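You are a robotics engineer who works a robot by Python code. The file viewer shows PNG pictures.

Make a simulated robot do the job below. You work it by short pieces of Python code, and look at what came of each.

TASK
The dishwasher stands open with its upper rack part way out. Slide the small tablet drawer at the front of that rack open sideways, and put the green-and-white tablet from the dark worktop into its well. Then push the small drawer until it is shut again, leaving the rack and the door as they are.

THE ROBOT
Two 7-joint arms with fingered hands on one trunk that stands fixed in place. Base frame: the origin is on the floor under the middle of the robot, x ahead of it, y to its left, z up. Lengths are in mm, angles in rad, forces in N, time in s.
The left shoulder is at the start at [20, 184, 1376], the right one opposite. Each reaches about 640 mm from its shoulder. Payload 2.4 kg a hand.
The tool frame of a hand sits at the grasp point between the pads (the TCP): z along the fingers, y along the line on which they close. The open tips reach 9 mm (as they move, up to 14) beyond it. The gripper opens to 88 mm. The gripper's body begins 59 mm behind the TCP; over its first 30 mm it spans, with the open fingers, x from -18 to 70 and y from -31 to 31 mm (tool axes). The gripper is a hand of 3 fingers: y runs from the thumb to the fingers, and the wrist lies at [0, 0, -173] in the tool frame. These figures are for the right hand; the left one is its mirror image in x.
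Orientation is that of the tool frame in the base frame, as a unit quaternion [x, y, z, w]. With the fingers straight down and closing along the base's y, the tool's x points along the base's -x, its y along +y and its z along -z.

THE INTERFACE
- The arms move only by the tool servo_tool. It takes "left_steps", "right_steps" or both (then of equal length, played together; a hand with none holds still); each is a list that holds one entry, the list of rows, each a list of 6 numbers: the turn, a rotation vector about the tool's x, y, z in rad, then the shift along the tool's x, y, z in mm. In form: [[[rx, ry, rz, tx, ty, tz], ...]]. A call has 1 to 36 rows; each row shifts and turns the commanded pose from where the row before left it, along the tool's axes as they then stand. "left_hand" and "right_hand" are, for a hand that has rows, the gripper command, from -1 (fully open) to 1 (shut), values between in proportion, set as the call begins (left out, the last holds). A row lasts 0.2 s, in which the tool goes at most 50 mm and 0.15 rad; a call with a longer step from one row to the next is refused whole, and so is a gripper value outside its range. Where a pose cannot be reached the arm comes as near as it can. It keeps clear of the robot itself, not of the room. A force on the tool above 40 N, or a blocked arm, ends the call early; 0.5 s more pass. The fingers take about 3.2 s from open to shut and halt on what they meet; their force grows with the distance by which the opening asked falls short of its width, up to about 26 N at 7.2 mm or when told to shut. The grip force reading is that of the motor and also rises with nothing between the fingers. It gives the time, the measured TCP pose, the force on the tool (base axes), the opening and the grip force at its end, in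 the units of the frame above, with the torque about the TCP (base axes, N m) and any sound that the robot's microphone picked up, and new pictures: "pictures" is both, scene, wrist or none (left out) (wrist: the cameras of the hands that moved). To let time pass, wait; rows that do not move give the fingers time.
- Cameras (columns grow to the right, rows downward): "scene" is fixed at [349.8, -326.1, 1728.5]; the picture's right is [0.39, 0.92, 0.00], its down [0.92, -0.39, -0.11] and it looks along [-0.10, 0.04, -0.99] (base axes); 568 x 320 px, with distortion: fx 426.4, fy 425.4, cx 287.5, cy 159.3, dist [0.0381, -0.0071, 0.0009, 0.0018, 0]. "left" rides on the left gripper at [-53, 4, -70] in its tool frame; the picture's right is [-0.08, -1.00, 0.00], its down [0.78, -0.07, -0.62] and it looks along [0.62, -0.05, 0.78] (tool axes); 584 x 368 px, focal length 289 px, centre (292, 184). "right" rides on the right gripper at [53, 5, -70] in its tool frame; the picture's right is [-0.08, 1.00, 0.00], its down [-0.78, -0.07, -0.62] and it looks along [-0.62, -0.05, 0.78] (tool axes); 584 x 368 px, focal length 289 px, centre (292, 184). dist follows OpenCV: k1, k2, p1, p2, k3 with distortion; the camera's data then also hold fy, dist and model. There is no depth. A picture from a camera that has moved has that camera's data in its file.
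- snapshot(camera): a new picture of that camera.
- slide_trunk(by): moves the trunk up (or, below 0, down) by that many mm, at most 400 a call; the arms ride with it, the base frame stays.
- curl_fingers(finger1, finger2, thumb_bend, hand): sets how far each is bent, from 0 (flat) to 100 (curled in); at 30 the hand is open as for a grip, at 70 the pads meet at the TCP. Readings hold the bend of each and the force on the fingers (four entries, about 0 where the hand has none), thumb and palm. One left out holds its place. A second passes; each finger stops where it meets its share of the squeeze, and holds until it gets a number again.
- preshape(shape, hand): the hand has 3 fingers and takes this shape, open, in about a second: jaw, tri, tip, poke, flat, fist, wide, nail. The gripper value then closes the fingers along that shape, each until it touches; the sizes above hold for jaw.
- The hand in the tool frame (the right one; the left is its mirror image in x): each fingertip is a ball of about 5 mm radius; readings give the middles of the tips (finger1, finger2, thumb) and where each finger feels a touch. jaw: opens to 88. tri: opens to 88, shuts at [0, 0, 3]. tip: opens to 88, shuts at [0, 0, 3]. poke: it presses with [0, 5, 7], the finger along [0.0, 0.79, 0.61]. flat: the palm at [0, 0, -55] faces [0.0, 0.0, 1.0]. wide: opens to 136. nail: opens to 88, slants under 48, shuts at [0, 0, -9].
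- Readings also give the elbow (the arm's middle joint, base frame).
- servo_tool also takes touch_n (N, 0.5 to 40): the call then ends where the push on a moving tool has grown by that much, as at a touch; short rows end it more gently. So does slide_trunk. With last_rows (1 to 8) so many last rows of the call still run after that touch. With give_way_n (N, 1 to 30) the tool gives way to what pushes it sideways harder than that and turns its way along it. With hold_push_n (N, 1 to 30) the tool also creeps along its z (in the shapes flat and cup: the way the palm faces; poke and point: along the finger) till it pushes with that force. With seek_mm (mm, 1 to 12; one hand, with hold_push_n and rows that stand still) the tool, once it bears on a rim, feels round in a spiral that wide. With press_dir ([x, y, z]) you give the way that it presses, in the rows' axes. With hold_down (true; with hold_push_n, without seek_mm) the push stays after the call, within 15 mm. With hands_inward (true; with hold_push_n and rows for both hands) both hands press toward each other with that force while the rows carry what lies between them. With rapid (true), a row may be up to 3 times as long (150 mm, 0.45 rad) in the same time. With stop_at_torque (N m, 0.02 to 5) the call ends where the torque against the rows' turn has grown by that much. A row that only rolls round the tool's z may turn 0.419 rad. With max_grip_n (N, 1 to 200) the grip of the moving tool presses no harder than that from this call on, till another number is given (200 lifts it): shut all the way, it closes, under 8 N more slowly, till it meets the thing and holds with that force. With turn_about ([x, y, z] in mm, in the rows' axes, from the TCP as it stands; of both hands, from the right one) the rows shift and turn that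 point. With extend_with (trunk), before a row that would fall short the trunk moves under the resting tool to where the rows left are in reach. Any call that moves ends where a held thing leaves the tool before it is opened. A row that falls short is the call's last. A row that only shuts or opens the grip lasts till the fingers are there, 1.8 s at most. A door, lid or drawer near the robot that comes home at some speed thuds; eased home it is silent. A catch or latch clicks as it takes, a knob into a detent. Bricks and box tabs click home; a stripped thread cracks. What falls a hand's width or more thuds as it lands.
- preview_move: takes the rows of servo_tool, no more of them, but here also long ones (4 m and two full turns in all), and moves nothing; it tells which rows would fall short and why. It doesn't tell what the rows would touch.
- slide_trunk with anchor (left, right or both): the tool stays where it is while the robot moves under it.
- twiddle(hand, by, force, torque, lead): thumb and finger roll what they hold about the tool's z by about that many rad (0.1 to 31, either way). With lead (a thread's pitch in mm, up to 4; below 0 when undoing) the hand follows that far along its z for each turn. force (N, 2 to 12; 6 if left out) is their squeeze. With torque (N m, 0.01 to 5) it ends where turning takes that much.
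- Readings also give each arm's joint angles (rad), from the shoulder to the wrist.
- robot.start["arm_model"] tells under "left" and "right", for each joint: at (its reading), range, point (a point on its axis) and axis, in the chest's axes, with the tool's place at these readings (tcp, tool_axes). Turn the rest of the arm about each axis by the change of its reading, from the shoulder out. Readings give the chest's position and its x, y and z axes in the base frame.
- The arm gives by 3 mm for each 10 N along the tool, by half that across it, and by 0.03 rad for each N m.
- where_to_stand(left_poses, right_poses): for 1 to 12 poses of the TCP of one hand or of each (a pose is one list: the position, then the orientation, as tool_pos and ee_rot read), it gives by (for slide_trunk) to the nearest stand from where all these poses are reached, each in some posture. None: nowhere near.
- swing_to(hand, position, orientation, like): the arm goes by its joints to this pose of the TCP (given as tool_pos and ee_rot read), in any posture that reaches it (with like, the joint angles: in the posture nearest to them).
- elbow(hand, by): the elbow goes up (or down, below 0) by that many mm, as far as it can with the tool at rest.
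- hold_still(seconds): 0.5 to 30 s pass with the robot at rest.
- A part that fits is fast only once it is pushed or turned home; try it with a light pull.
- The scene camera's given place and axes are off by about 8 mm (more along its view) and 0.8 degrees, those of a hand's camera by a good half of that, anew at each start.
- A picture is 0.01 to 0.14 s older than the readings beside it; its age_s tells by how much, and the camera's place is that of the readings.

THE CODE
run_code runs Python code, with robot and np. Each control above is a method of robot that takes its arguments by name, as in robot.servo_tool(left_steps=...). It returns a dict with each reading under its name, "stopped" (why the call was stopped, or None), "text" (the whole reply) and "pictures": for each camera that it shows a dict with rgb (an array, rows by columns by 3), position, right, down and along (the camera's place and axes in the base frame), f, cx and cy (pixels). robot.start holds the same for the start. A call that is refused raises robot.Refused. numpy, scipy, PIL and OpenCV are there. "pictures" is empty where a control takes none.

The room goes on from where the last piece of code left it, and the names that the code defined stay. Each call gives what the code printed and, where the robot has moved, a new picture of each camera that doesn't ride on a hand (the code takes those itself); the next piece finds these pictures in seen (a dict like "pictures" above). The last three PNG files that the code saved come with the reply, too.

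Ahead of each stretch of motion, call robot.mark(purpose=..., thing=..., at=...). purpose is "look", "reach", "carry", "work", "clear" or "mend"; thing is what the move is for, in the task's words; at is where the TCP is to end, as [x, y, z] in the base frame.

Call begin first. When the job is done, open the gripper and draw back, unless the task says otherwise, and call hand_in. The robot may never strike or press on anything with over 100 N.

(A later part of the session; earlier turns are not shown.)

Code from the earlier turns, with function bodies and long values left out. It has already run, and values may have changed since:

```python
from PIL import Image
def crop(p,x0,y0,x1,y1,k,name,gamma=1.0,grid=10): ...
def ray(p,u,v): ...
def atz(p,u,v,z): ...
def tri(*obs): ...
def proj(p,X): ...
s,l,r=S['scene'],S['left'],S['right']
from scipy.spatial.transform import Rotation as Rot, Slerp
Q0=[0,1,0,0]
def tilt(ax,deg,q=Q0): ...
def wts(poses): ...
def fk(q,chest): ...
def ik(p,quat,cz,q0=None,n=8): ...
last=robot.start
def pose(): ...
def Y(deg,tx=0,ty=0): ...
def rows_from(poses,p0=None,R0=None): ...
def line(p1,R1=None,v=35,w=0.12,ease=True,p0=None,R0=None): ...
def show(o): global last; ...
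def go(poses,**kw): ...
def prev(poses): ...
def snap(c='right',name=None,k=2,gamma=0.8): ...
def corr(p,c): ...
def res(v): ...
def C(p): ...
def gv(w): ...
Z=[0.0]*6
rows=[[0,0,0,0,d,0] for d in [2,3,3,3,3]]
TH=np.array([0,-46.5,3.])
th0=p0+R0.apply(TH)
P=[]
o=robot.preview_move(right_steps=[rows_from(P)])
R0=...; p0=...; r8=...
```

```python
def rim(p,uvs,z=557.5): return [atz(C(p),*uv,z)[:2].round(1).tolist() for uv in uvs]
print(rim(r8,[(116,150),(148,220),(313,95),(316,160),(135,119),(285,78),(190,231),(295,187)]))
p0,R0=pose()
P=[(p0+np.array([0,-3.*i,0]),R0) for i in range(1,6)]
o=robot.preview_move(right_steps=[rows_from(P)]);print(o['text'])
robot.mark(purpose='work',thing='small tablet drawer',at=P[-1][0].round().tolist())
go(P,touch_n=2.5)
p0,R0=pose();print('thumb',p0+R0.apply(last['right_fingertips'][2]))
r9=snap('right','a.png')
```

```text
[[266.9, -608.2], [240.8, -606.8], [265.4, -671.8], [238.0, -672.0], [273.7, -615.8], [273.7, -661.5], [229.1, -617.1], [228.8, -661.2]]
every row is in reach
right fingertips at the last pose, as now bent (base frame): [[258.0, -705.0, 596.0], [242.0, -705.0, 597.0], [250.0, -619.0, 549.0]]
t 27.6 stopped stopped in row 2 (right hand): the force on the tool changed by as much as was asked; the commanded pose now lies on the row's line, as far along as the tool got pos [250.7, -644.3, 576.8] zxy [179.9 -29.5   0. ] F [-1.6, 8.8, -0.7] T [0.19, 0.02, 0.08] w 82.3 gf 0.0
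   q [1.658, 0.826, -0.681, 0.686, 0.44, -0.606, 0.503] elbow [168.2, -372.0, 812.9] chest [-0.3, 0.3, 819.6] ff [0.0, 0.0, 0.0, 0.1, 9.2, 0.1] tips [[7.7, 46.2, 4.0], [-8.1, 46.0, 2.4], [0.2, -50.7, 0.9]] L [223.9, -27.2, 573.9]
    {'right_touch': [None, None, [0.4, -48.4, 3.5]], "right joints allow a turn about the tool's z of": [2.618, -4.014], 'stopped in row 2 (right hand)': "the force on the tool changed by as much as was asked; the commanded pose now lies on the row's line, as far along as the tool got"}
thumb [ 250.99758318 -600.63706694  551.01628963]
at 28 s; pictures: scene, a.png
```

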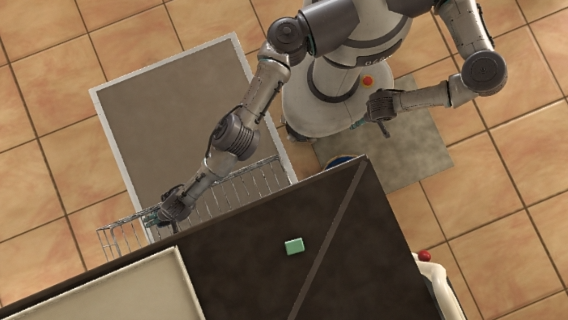

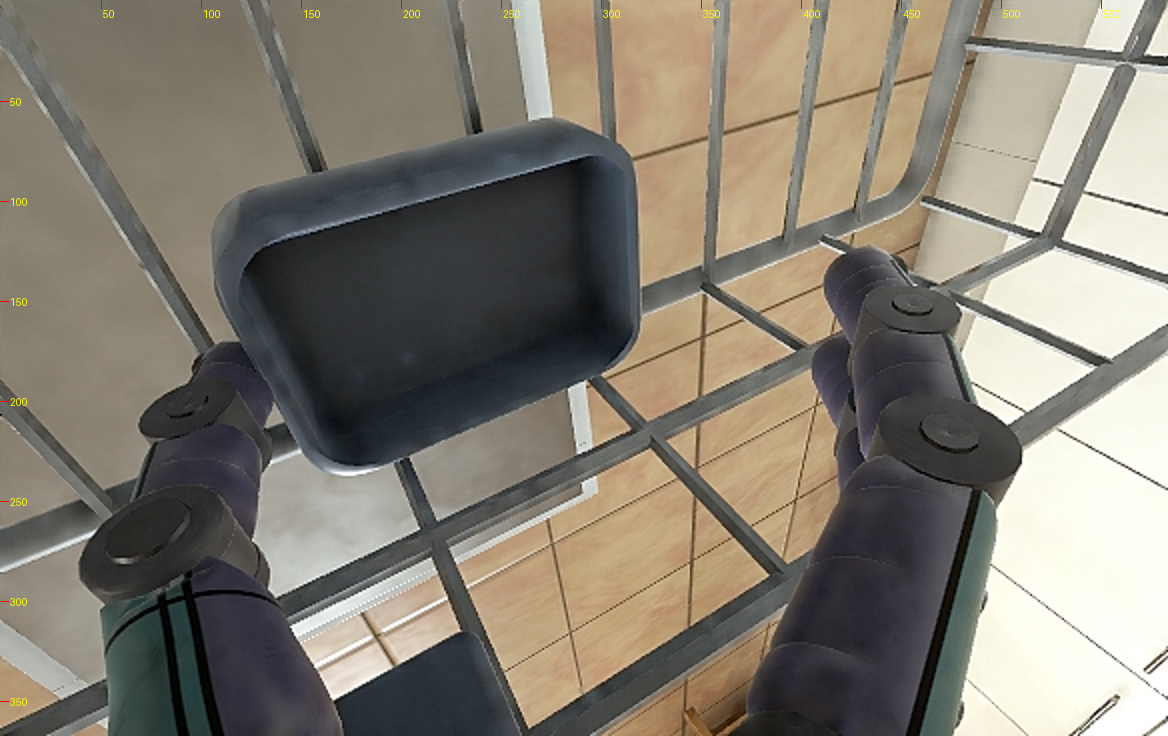

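```python
from scipy.interpolate import PchipInterpolator
def path(wps,v=35,w=0.12,p0=None,a0=None):
    # wps: list of (pos,(yaw,tx,ty)); smooth path from the present pose, eased at both ends
    if p0 is None:
        p0,R0=pose();a0=(R0*Rot.from_quat(Q0).inv()).as_euler('zxy',degrees=True)
        if a0[0]>45: a0[0]-=360
    W=np.array([np.r_[p0,a0]]+[np.r_[p,a] for p,a in wps],float)
    d=np.maximum(np.linalg.norm(np.diff(W[:,:3],axis=0),axis=1)/v,np.radians(np.linalg.norm(np.diff(W[:,3:],axis=0),axis=1))/w)
    sarr=np.r_[0,np.cumsum(d)];f=PchipInterpolator(sarr,W)
    n=max(int(np.ceil(sarr[-1])),3);wt=np.r_[0.2,0.5,0.8,np.ones(n-3),0.8,0.5,0.2]
    return [(x[:3],Y(*x[3:])) for x in f(np.cumsum(wt)/wt.sum()*sarr[-1])]
P1=path([([251,-632,579],(-180,-29,0)),([251,-615,615],(-180,-27,0)),([248,-580,670],(-180,-20,0))],v=25)
P2=path([([215,-390,690],(-188,0,0))],p0=P1[-1][0],a0=[-180,-20,0])
o=robot.preview_move(right_steps=[rows_from(P1+P2)]);print(o['text'])
for p,R in P1+P2: print(p.round(),(p+R.apply([0,-46,3])).round())
```

```text
every row is in reach
right fingertips at the last pose, as now bent (base frame): [[215.0, -439.0, 683.0], [199.0, -437.0, 684.0], [220.0, -342.0, 686.0]]
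[ 251. -639.  577.] [ 251. -600.  552.]
[ 251. -630.  581.] [ 251. -591.  556.]
[ 251. -622.  597.] [ 251. -582.  573.]
[ 251. -612.  621.] [ 251. -572.  597.]
[ 250. -600.  641.] [ 250. -559.  619.]
[ 249. -590.  657.] [ 249. -548.  636.]
[ 248. -583.  666.] [ 248. -541.  647.]
[ 248. -580.  670.] [ 248. -538.  651.]
[ 247. -574.  671.] [ 247. -531.  653.]
[ 244. -558.  672.] [ 245. -515.  656.]
[ 240. -532.  675.] [ 241. -489.  660.]
[ 234. -501.  678.] [ 237. -456.  666.]
[ 229. -469.  682.] [ 232. -424.  672.]
[ 223. -438.  685.] [ 228. -392.  678.]
[ 219. -412.  688.] [ 225. -367.  683.]
[ 216. -396.  689.] [ 222. -351.  686.]
[ 215. -390.  690.] [ 221. -344.  687.]
at 28 s; pictures: scene
```

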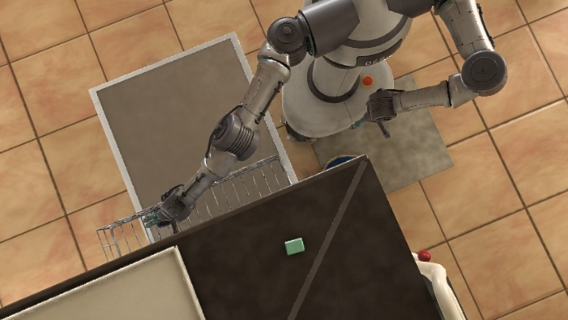

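```python
P=path([([251,-632,579],(-180,-29,0)),([251,-612,615],(-180,-27,0)),([247,-550,672],(-181,-18,0)),([215,-390,690],(-188,0,0))],v=30)
o=robot.preview_move(right_steps=[rows_from(P)]);print(o['text'])
if 'every row' in o['text']:
    robot.mark(purpose='clear',thing='small tablet drawer',at=[215,-390,690])
    go(P)
    s_open=snap('scene')
    if last['stopped'] is None:
        robot.mark(purpose='reach',thing='green-and-white tablet',at=[215,-390,990])
        show(robot.slide_trunk(by=300))
    crop(s_open,100,165,240,250,9,'a.png',0.7)
```

```text
every row is in reach
right fingertips at the last pose, as now bent (base frame): [[215.0, -439.0, 684.0], [199.0, -437.0, 684.0], [220.0, -342.0, 686.0]]
t 30.9 stopped None pos [214.2, -392.5, 686.4] zxy [172.2  -0.7   0. ] F [0.2, -0.1, -0.1] T [0.01, -0.05, 0.04] w 81.5 gf 0.1
   q [2.625, 0.162, -0.885, 2.04, 0.464, -0.688, 0.482] elbow [148.2, -243.0, 1013.6] chest [-0.3, 0.0, 819.6] ff [0.0, 0.1, 0.0, 0.1, 0.1, 0.1] tips [[7.7, 46.2, 4.0], [-8.1, 46.0, 2.4], [-0.1, -47.6, 3.0]] L [223.9, -27.3, 573.8]
    {"right joints allow a turn about the tool's z of": [3.142, -4.189]}
t 35.1 stopped None pos [213.5, -392.2, 986.9] zxy [172.2  -0.7   0. ] F [0.6, -0.2, -1.2] T [-0.02, 0.02, -0.01] w 81.5 gf 0.0
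   q [2.618, 0.161, -0.887, 2.04, 0.475, -0.689, 0.471] elbow [152.0, -246.3, 1314.0] chest [-1.0, -1.2, 1119.6] ff [0.1, 0.0, 0.0, 0.0, 0.1, 0.0] tips [[7.7, 46.2, 4.0], [-8.1, 46.0, 2.4], [-0.1, -47.6, 3.0]] L [224.4, -27.2, 872.3]
at 35 s; pictures: scene, a.png
```

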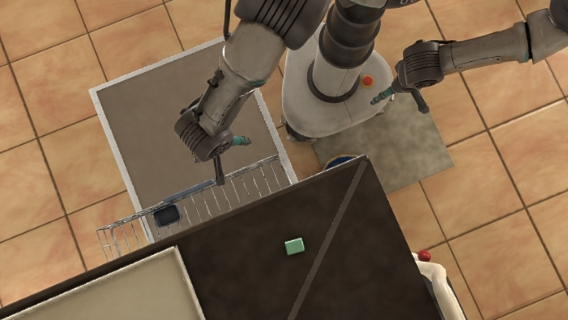

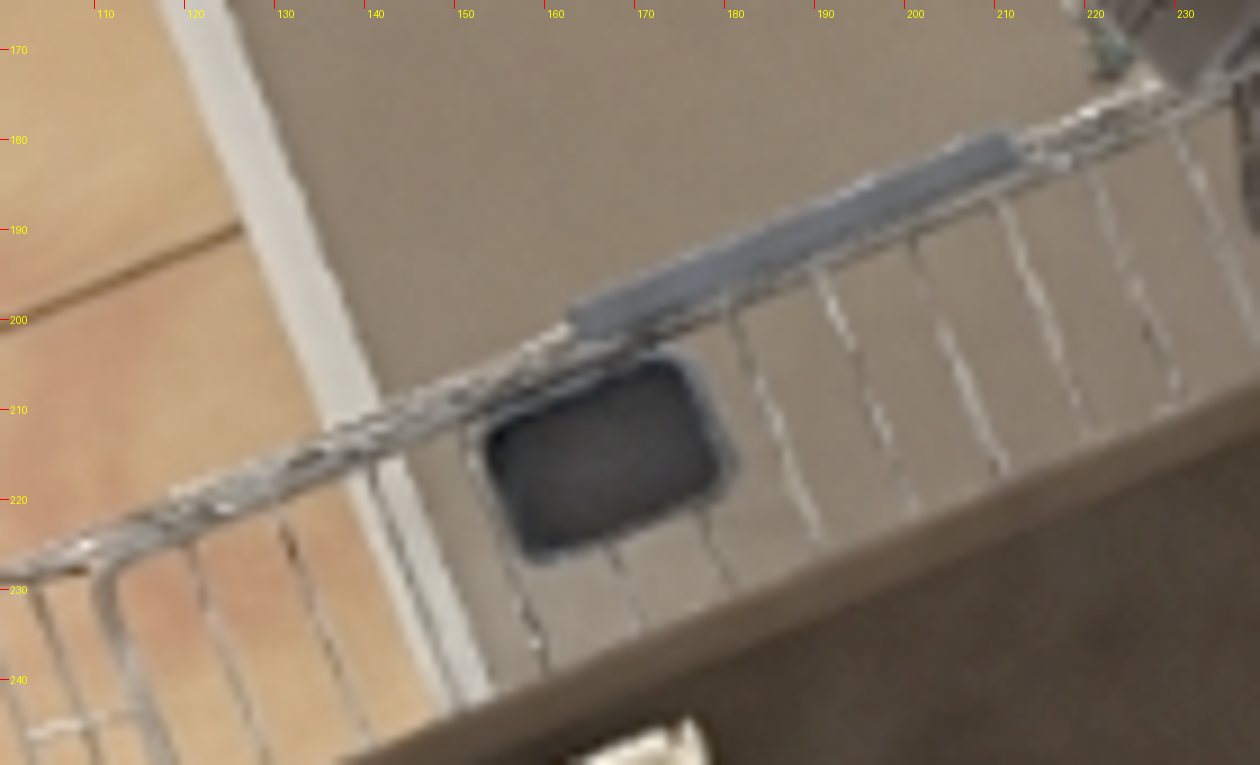

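```python
P=path([([390,-350,978],(-188,0,0)),([427,-342,950],(-188,0,0))],v=32)
o=robot.preview_move(right_steps=[rows_from(P)]);print(o['text'])
if 'every row' in o['text']:
    robot.mark(purpose='reach',thing='green-and-white tablet',at=[427,-342,950])
    go(P,right_hand=gv(50))
    t1=snap('right','a.png')
    u,v=proj(C(t1),[427,-342,908]).astype(int)
    crop(t1,u-80,max(v-60,0),u+80,v+60,8,'b.png',0.8)
```

```text
every row is in reach
right fingertips at the last pose, as now bent (base frame): [[428.0, -389.0, 947.0], [412.0, -387.0, 948.0], [433.0, -296.0, 948.0]]
t 37.7 stopped None pos [427.8, -341.5, 951.1] zxy [ 1.719e+02 -0.000e+00 -1.000e-01] F [0.0, 0.5, 0.3] T [0.0, 0.0, 0.0] w 50.0 gf 0.1
   q [1.951, 0.133, -0.623, 0.895, 0.576, -1.18, 1.094] elbow [244.4, -229.3, 1190.7] chest [-0.9, -1.2, 1119.7] ff [0.0, 0.0, 0.0, 0.0, 0.0, 0.0] tips [[7.9, 29.6, 3.8], [-7.9, 30.5, 3.1], [-0.1, -31.2, 2.7]] L [224.1, -27.1, 872.6]
    {"right joints allow a turn about the tool's z of": [2.094, -4.538]}
at 38 s; pictures: scene, a.png, b.png
```

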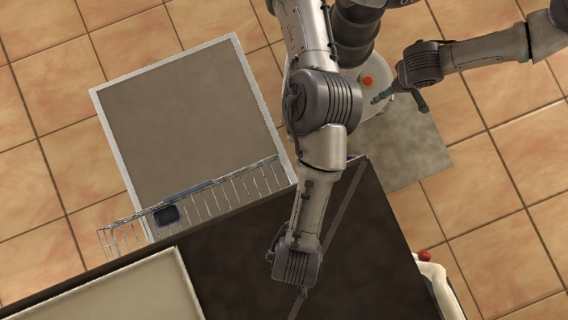

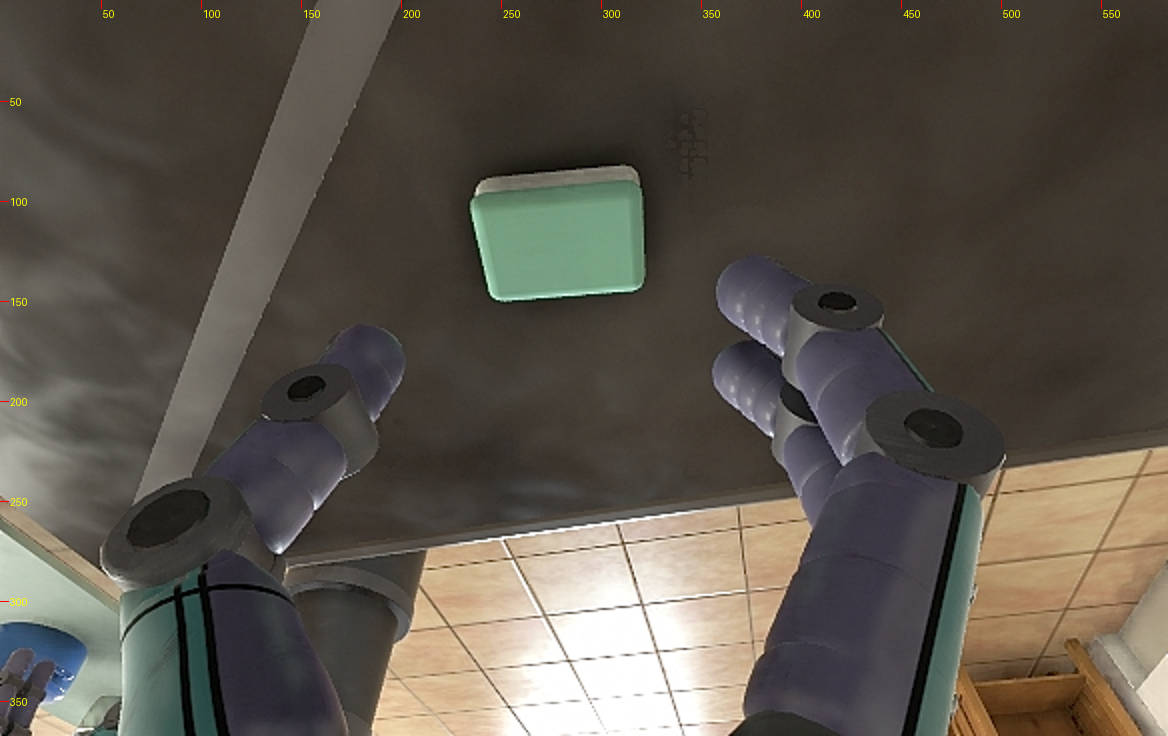

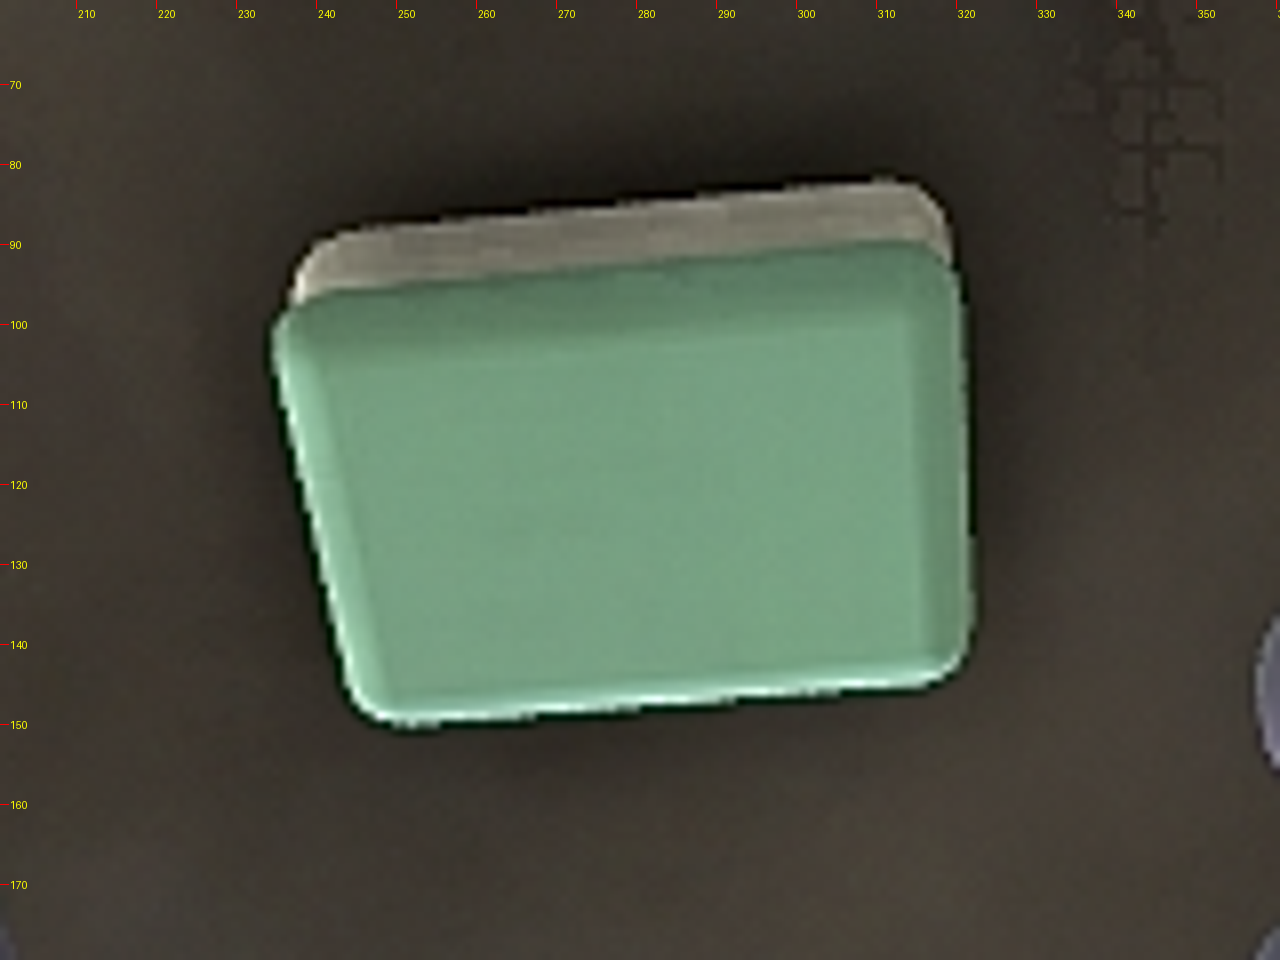

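```python
T=C(t1)
cs=[(240,104),(314,98.5),(316,142),(249.5,146.5)]
cen=np.mean([atz(T,*uv,911) for uv in cs],axis=0);uvc=proj(T,cen)
print('top centre',tri((T,*uvc),(C(r),251.2,194.5)))
for z in [908,911,914]:
    Q=np.array([atz(T,*uv,z) for uv in cs]);print(z,Q[:,:2].round(1).tolist(),Q.mean(0).round(1))
    a,b=atz(T,239,125,z-2.5),atz(T,321.5,120,z-2.5);print('  len',np.linalg.norm(a-b).round(1),((a+b)/2).round(1),'near edge',atz(T,283,148.3,z-1).round(1))
for z in [894,897,900,903]: print(z,'far bottom',atz(T,277,85,z).round(1),'near bottom',atz(C(r),252,184,z).round(1),'worktop edge',atz(T,300,261,z).round(1),atz(C(r),250,131,z).round(1))
p0,R0=pose()
def intool(p,u,v,x,p0,R0):
    o,d=ray(C(p),u,v);o=R0.inv().apply(o-p0);d=R0.inv().apply(d);return (o+d*(x-o[0])/d[0]).round(1)
for nm,uv,x in [('thumb tip',(182,180),0),('th dip',(153,193),7),('th pip',(84,259),9),('f tip',(378,146),8),('f dip',(418,150),15),('f pip',(466,213),17)]:
    print(nm,intool(t1,*uv,x,p0,R0))
```

```text
top centre (array([ 427.8, -340.6,  911.7]), [1.1, 1.1])
908 [[438.0, -327.3], [433.6, -357.4], [413.4, -354.7], [417.8, -324.8]] [ 425.7 -341.1  908. ]
  len 36.4 [ 425.1 -340.9  905.5] near edge [ 412.9 -339.3  907. ]
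911 [[439.1, -328.1], [434.8, -357.5], [415.2, -354.8], [419.5, -325.7]] [ 427.1 -341.5  911. ]
  len 35.4 [ 426.5 -341.4  908.5] near edge [ 414.7 -339.8  910. ]
914 [[440.2, -329.0], [436.0, -357.5], [416.9, -355.0], [421.1, -326.6]] [ 428.6 -342.   914. ]
  len 34.5 [ 427.9 -341.8  911.5] near edge [ 416.4 -340.3  913. ]
894 far bottom [ 437.6 -342.3  894. ] near bottom [ 421.3 -339.   894. ] worktop edge [ 312.1 -326.3  894. ] [ 328.3 -325.8  894. ]
897 far bottom [ 438.6 -342.7  897. ] near bottom [ 419.  -338.3  897. ] worktop edge [ 316.  -327.1  897. ] [ 326.8 -325.2  897. ]
900 far bottom [ 439.6 -343.1  900. ] near bottom [ 416.7 -337.5  900. ] worktop edge [ 320.  -327.9  900. ] [ 325.2 -324.6  900. ]
903 far bottom [ 440.6 -343.5  903. ] near bottom [ 414.3 -336.8  903. ] worktop edge [ 323.9 -328.6  903. ] [ 323.7 -323.9  903. ]
thumb tip [  0.  -30.5   3.7]
th dip [  7.  -31.8 -11. ]
th pip [  9.  -36.6 -33.8]
f tip [ 8.  31.5  3.3]
f dip [ 15.  37. -11.]
f pip [ 17.   36.8 -34.7]
at 38 s; pictures: none, as the robot has not moved
```

```python
robot.mark(purpose='reach',thing='green-and-white tablet',at=[427.2,-341.5,910])
# shift from the last commanded pose [427,-342,950]
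P=line([427.2,-341.5,909.8],Y(-188),v=5,p0=np.array([427.5,-341.7,950.6]),R0=Y(-188))
show(robot.servo_tool(right_steps=[rows_from(P,np.array([427.5,-341.7,950.6]),Y(-188))],touch_n=3))
t2=snap('right','a.png')
```

```text
t 40.4 stopped None pos [426.9, -341.1, 910.7] zxy [ 1.719e+02 -0.000e+00 -1.000e-01] F [-0.2, 0.2, -0.2] T [0.03, -0.03, 0.01] w 50.0 gf 0.1
   q [1.859, 0.148, -0.586, 0.89, 0.595, -1.091, 1.087] elbow [252.6, -233.5, 1168.5] chest [-0.9, -1.2, 1119.7] ff [0.1, 0.0, 0.0, 0.0, 0.2, 0.0] tips [[7.9, 29.6, 3.8], [-7.9, 30.5, 3.1], [-0.1, -31.2, 2.7]] L [224.1, -27.1, 872.6]
    {"right joints allow a turn about the tool's z of": [2.094, -4.538]}
at 40 s; pictures: scene, a.png
```

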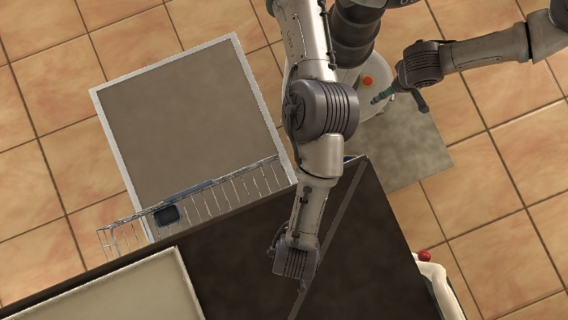

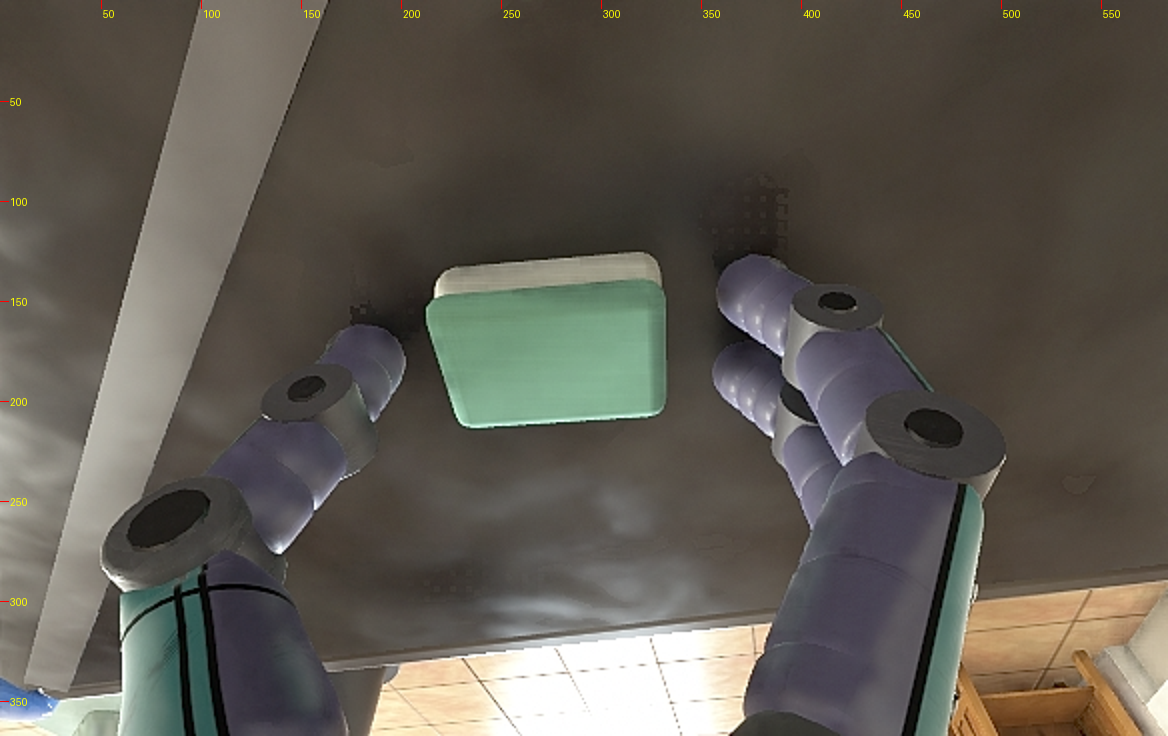

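```python
print(tri((C(t1),277,85),(C(t2),272,129.5)),tri((C(t1),283,148.3),(C(t2),280,211)))
show(robot.servo_tool(right_steps=[[Z]],right_hand=gv(22),max_grip_n=8))
t3=snap('right','a.png')
```

```text
(array([ 440.5, -343.8,  903.1]), [0.3, 0.3]) (array([ 415.7, -340.3,  911.8]), [0.2, 0.2])
t 41.5 stopped None pos [426.8, -341.1, 910.7] zxy [ 1.719e+02 -0.000e+00 -1.000e-01] F [0.3, 0.3, -0.3] T [-0.01, -0.02, -0.01] w 29.4 gf 8.1
   q [1.859, 0.148, -0.586, 0.89, 0.595, -1.091, 1.087] elbow [252.6, -233.5, 1168.5] chest [-0.9, -1.2, 1119.7] ff [3.3, 3.4, 0.1, 0.0, 6.7, 0.0] tips [[7.9, 19.9, 3.8], [-8.2, 21.1, 3.6], [0.5, -19.6, 3.8]] L [224.0, -27.2, 872.7]
    {'left_mean force': [-0.36, -0.21, -0.1], 'right_mean force': [-0.13, -0.04, -0.01], 'right_touch': [[8.5, 17.6, 4.2], [-8.4, 16.1, 3.6], [0.2, -16.9, 2.9]], "right joints allow a turn about the tool's z of": [2.094, -4.538]}
at 42 s; pictures: scene, a.png
```

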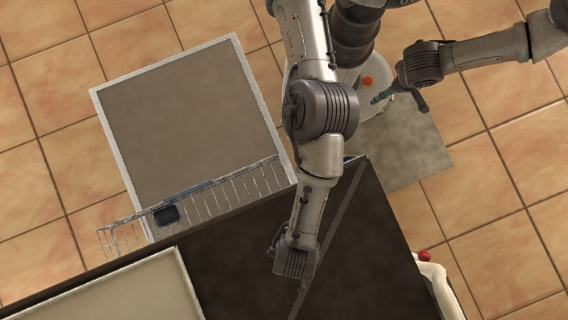

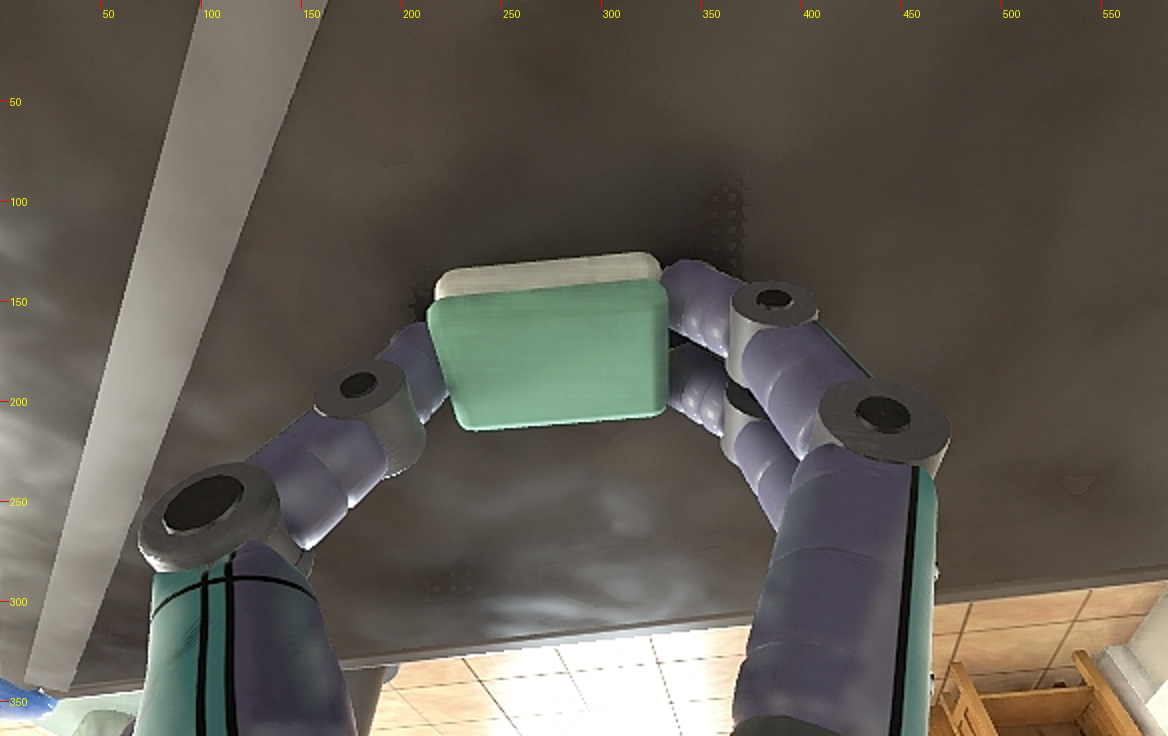

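```python
P=path([([425,-342,940],(-188,0,0)),([380,-352,982],(-187,0,0)),([218,-440,998],(-180,-6,0))],v=26)
o=robot.preview_move(right_steps=[rows_from(P)]);print(o['text'])
if 'every row' in o['text']:
    robot.mark(purpose='carry',thing='green-and-white tablet',at=[218,-440,998])
    go(P)
    t4=snap('right','a.png')
    if last['stopped'] is None and last['right_gripper_width']>26:
        robot.mark(purpose='carry',thing='green-and-white tablet',at=[218,-440,673])
        show(robot.slide_trunk(by=-325))
        t5=snap('right','b.png')
```

```text
every row is in reach
right fingertips at the last pose, as now bent (base frame): [[226.0, -462.0, 995.0], [210.0, -463.0, 996.0], [218.0, -422.0, 992.0]]
t 44.7 stopped None pos [218.6, -442.4, 998.4] zxy [179.9  -6.    0. ] F [0.3, 0.1, -0.7] T [0.01, 0.0, -0.01] w 28.7 gf 8.3
   q [2.604, 0.243, -0.939, 1.868, 0.361, -0.71, 0.384] elbow [147.9, -261.8, 1305.2] chest [-1.0, -1.2, 1119.2] ff [3.7, 3.7, 0.0, 0.0, 7.4, 0.0] tips [[7.9, 19.9, 3.8], [-8.1, 19.5, 3.7], [-0.1, -21.3, 2.6]] L [224.0, -27.2, 872.7]
    {'right_touch': [[8.0, 17.0, 3.9], [-7.5, 16.7, 2.7], [0.2, -16.6, 3.2]], "right joints allow a turn about the tool's z of": [3.142, -4.014]}
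t 49.1 stopped None pos [217.9, -441.7, 674.3] zxy [-180.   -6.    0.] F [0.1, -0.4, 0.4] T [0.02, -0.02, 0.03] w 29.6 gf 8.3
   q [2.594, 0.236, -0.944, 1.868, 0.38, -0.714, 0.37] elbow [150.6, -258.5, 984.6] chest [-0.4, 0.6, 793.9] ff [4.1, 4.2, 0.0, 0.0, 8.2, 0.0] tips [[8.2, 18.5, 3.0], [-8.1, 20.1, 3.0], [-0.1, -21.3, 2.6]] L [224.1, -27.2, 547.6]
    {'right_touch': [[8.1, 15.8, 3.2], [-7.7, 15.7, 2.7], [0.2, -18.0, 3.7]]}
at 49 s; pictures: scene, a.png, b.png
```

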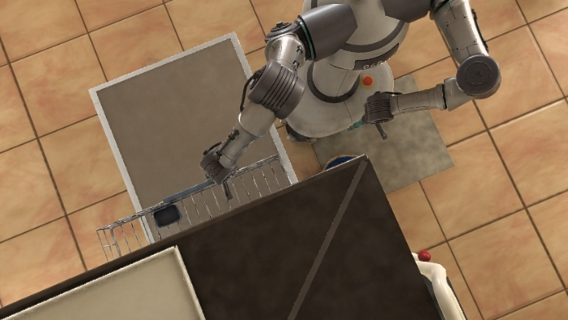

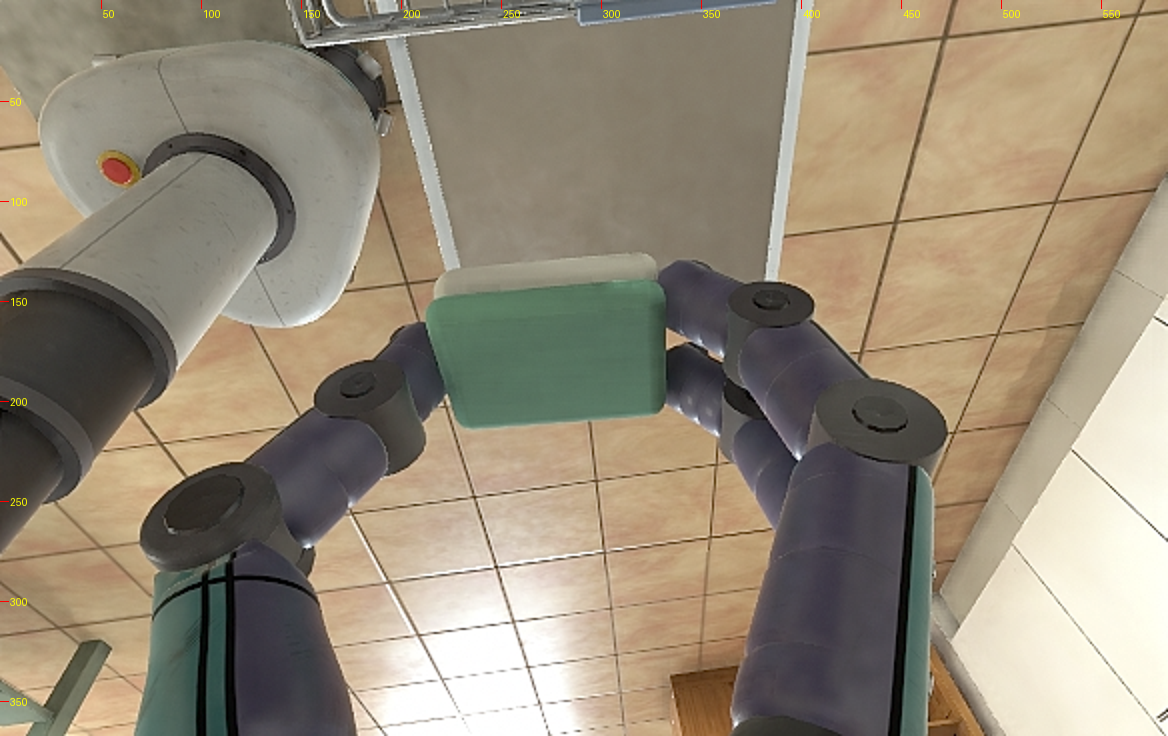

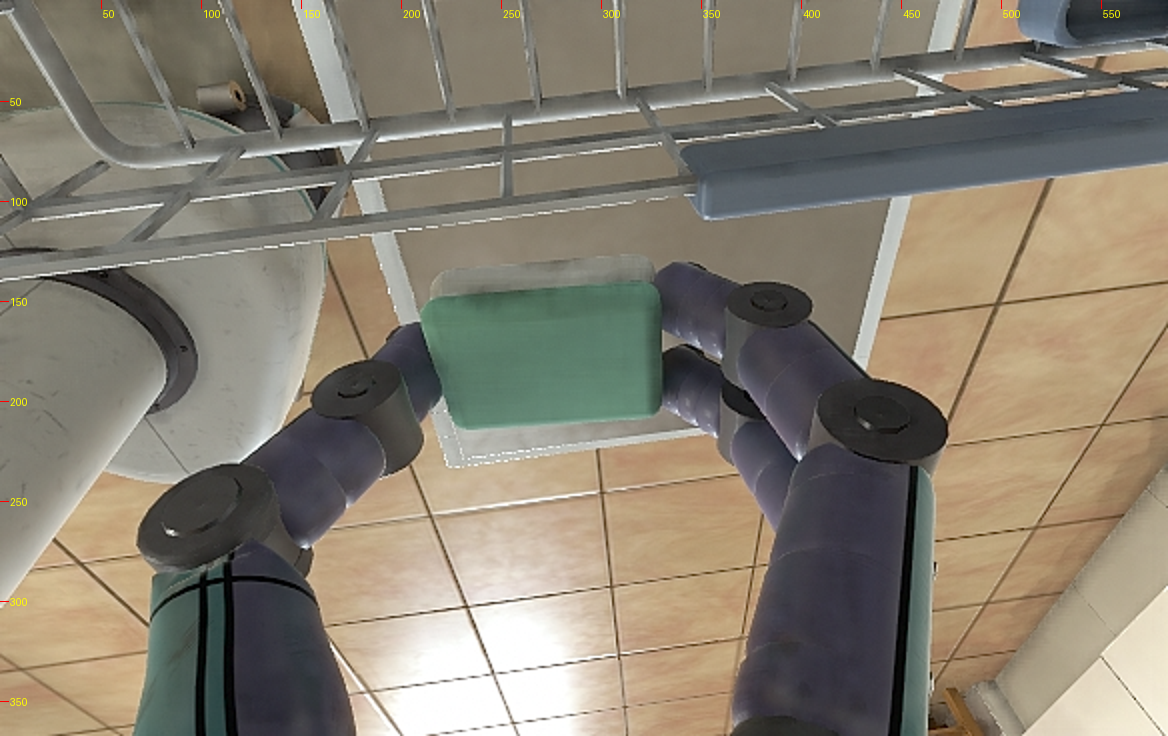

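```python
P=path([([246,-540,662],(-180,-16,0)),([250.5,-620,625],(-180,-26,0)),([250.5,-645,585],(-180,-28,0))],v=26)
o=robot.preview_move(right_steps=[rows_from(P+[(np.array([250.5,-647,561.]),Y(-180,-28))])]);print(o['text'])
if 'every row' in o['text']:
    robot.mark(purpose='carry',thing='green-and-white tablet',at=[250.5,-645,585])
    go(P)
    t6=snap('right','a.png',gamma=0.65)
    im=Image.open('a.png');from PIL import ImageDraw;d=ImageDraw.Draw(im)
    q=[tuple((proj(C(t6),[x,y,557.5])+.5)*2) for x,y in [(227.5,-606.5),(273.3,-606.5),(273.3,-672),(227.5,-672),(227.5,-606.5)]]
    d.line(q,fill='red');im.save('a.png')
    p0,R0=pose()
    for nm,uv,x in [('th dip',(177,193),7),('th pip',(100,252),9)]: print(nm,intool(t6,*uv,x,p0,R0))
```

```text
every row is in reach
right fingertips at the last pose, as now bent (base frame): [[259.0, -665.0, 566.0], [243.0, -666.0, 566.0], [251.0, -630.0, 547.0]]
t 52.1 stopped None pos [251.8, -645.6, 582.7] zxy [-179.7  -27.9   -0.2] F [-0.2, 0.3, 0.2] T [0.03, 0.01, 0.04] w 29.6 gf 7.9
   q [1.815, 0.822, -0.744, 0.726, 0.379, -0.674, 0.483] elbow [170.8, -373.0, 811.7] chest [-0.5, 0.5, 793.9] ff [3.9, 4.1, 0.0, 0.0, 8.3, 0.0] tips [[8.2, 18.5, 3.0], [-7.8, 19.4, 2.4], [-0.1, -21.3, 2.6]] L [224.1, -27.0, 548.5]
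    {'right_touch': [[8.2, 15.7, 2.8], [-7.7, 16.5, 2.3], [-0.6, -17.4, 2.5]], "right joints allow a turn about the tool's z of": [2.793, -4.014]}
th dip [  7.  -25.9 -11.4]
th pip [  9.  -35.  -31.6]
at 52 s; pictures: scene, a.png
```

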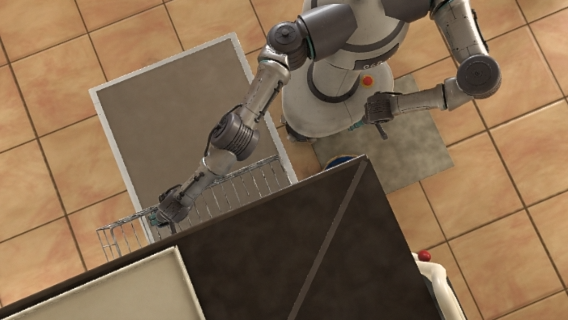

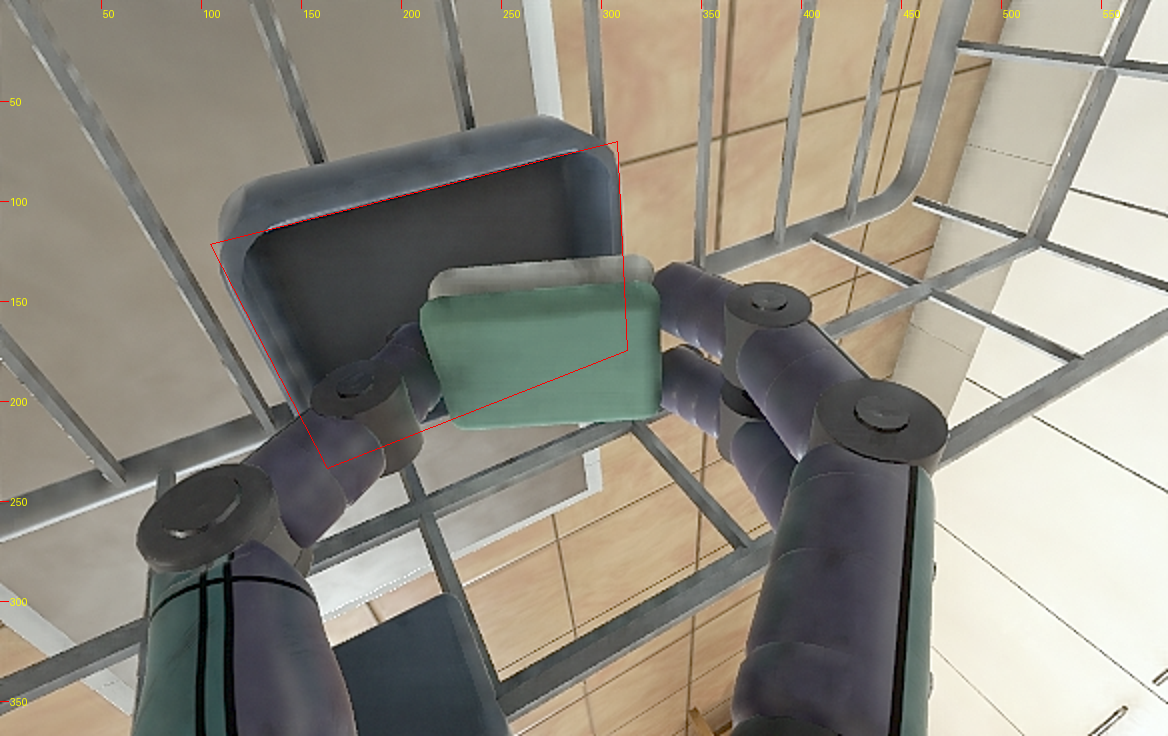

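```python
robot.mark(purpose='carry',thing='green-and-white tablet',at=[250.5,-646,562])
pc=np.array([251,-645.3,583.8])
P=line([250.5,-646,562.5],Y(-180,-28),v=4,p0=pc,R0=Y(-180,-28))
show(robot.servo_tool(right_steps=[rows_from(P,pc,Y(-180,-28))],touch_n=2))
t7=snap('right','a.png',gamma=0.65)
```

```text
t 54.0 stopped None pos [251.2, -645.5, 562.2] zxy [-180.   -27.8    0. ] F [0.6, -0.2, 0.8] T [-0.01, 0.01, -0.03] w 29.6 gf 8.6
   q [1.707, 0.845, -0.677, 0.663, 0.396, -0.663, 0.501] elbow [169.4, -373.9, 794.8] chest [-0.4, 0.5, 793.9] ff [4.0, 4.1, 0.1, 0.1, 8.1, 0.0] tips [[8.2, 18.5, 3.0], [-7.8, 19.4, 2.4], [-0.1, -21.3, 2.6]] L [224.1, -27.0, 548.4]
    {'right_touch': [[8.3, 16.2, 2.7], [-7.6, 15.7, 2.7], [0.1, -17.7, 3.5]], "right joints allow a turn about the tool's z of": [2.618, -3.84]}
at 54 s; pictures: scene, a.png
```

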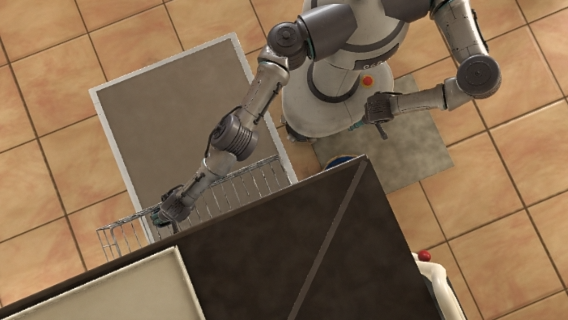

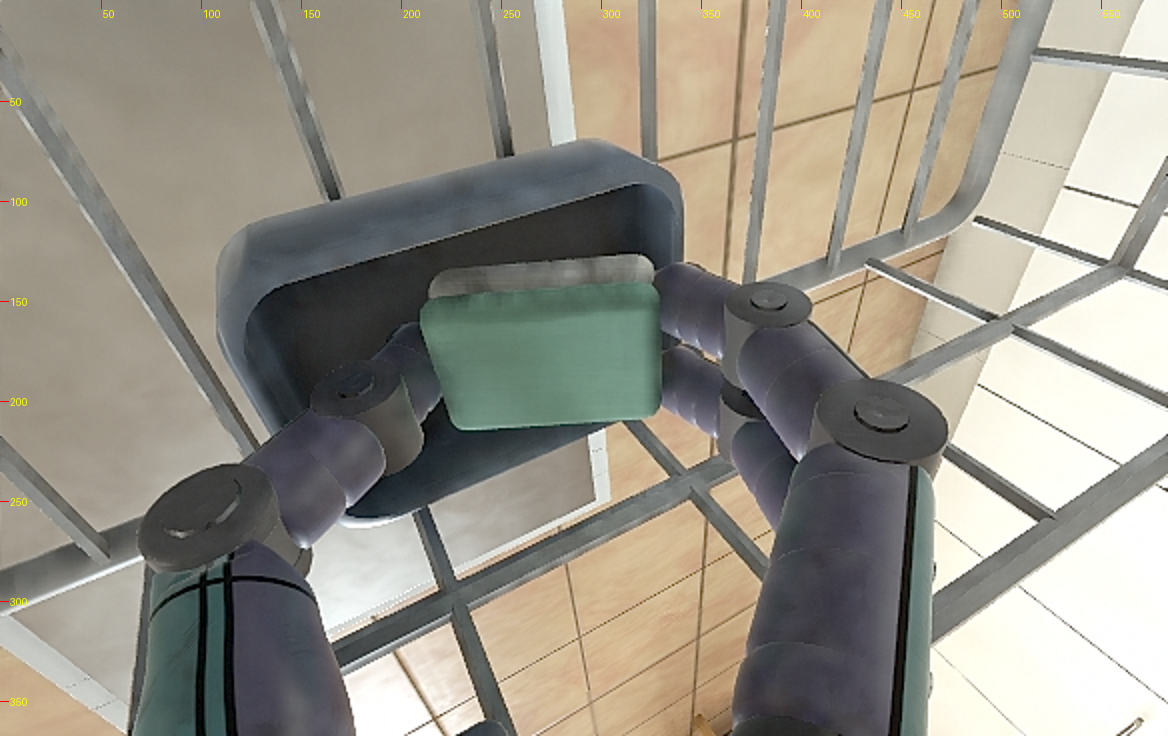

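```python
robot.mark(purpose='clear',thing='green-and-white tablet',at=[251,-645.5,562])
show(robot.servo_tool(right_steps=[[Z]],right_hand=gv(40)))
t8=snap('right','a.png',gamma=0.65)
```

```text
t 55.2 stopped None pos [251.3, -645.5, 562.4] zxy [-179.9  -27.8   -0. ] F [0.3, -1.4, 0.1] T [0.02, -0.03, -0.03] w 38.5 gf 0.0
   q [1.707, 0.845, -0.677, 0.661, 0.396, -0.663, 0.499] elbow [167.9, -374.5, 797.0] chest [-0.4, 0.5, 794.0] ff [0.1, 0.0, 0.0, 0.0, 0.9, 0.0] tips [[7.6, 24.5, 3.0], [-7.5, 23.0, 2.7], [0.0, -25.5, 2.8]] L [224.1, -27.0, 548.4]
    {'left_mean force': [-0.18, -0.04, 0.18], 'right_mean force': [-0.08, -0.1, -0.09], 'right_touch': [None, None, [-0.1, -37.3, -11.5]], "right joints allow a turn about the tool's z of": [2.618, -3.84]}
at 55 s; pictures: scene, a.png
```

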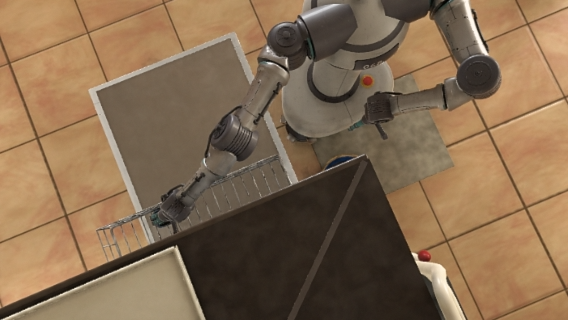

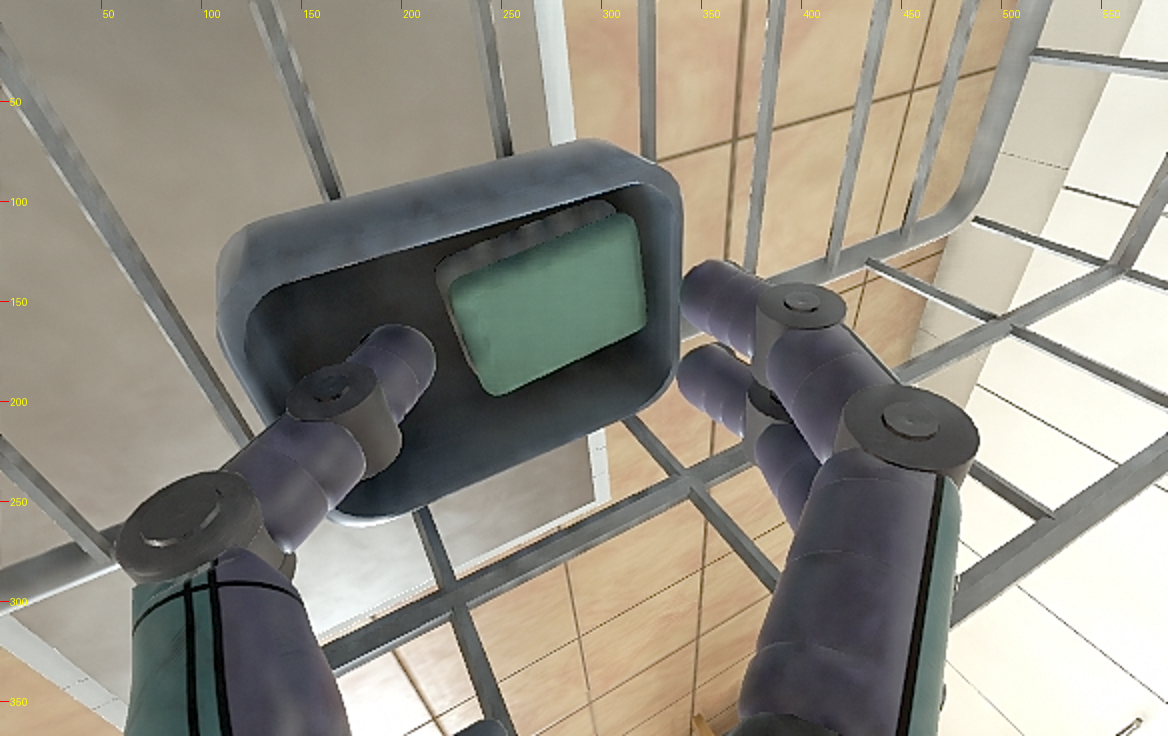

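```python
p0,R0=pose();TH=np.array([0,-25.5,2.8]);th0=p0+R0.apply(TH);print(th0)
steps=np.cumsum([2,3]+[4.5]*17+[3.5,3]+[2]*10)
P=[]
for dd in steps:
    R=Y(-180,tx=-28+10*min(1,dd/60));th=np.array([250.8,th0[1]+dd,548.3])
    P.append((th-R.apply(TH),R))
o=robot.preview_move(right_steps=[rows_from(P)]);print(o['text'],steps[-1])
if 'every row' in o['text']:
    robot.mark(purpose='work',thing='small tablet drawer',at=[251,-548,559])
    go(P,touch_n=7.5)
    p0,R0=pose();print('thumb',p0+R0.apply(last['right_fingertips'][2]))
    t9=snap('right','a.png',gamma=0.65)
    im=Image.open('a.png');d=ImageDraw.Draw(im)
    q=[tuple((proj(C(t9),[x,y,557.5])+.5)*2) for x,y in [(227,-516),(273,-516),(273,-581.8),(227,-581.8),(227,-516)]]
    d.line(q,fill='red');im.save('a.png')
```

```text
[ 251.25184428 -624.24080057  548.04262836]
every row is in reach
right fingertips at the last pose, as now bent (base frame): [[258.0, -564.0, 563.0], [242.0, -564.0, 563.0], [250.0, -517.0, 548.0]] 108.0
t 61.6 stopped stopped in row 29 (right hand): the force on the tool changed by as much as was asked; the commanded pose now lies on the row's line, as far along as the tool got pos [251.0, -548.9, 560.5] zxy [-179.6  -18.2   -0.3] F [-0.5, -8.3, 4.2] T [0.08, 0.01, 0.04] w 37.4 gf 0.1
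   q [2.084, 0.614, -0.737, 1.34, 0.391, -0.464, 0.422] elbow [192.8, -334.3, 869.5] chest [-0.6, 0.4, 794.0] ff [0.0, 0.0, 0.1, 0.0, 9.5, 0.1] tips [[7.6, 24.5, 2.9], [-7.9, 24.9, 2.9], [-0.7, -23.9, 3.5]] L [224.1, -27.0, 548.5]
    {'right_touch': [None, None, [0.5, -32.2, -5.7]], "right joints allow a turn about the tool's z of": [2.967, -4.363], 'stopped in row 29 (right hand)': "the force on the tool changed by as much as was asked; the commanded pose now lies on the row's line, as far along as the tool got"}
thumb [ 250.1906298  -527.29183443  549.7119464 ]
at 62 s; pictures: scene, a.png
```

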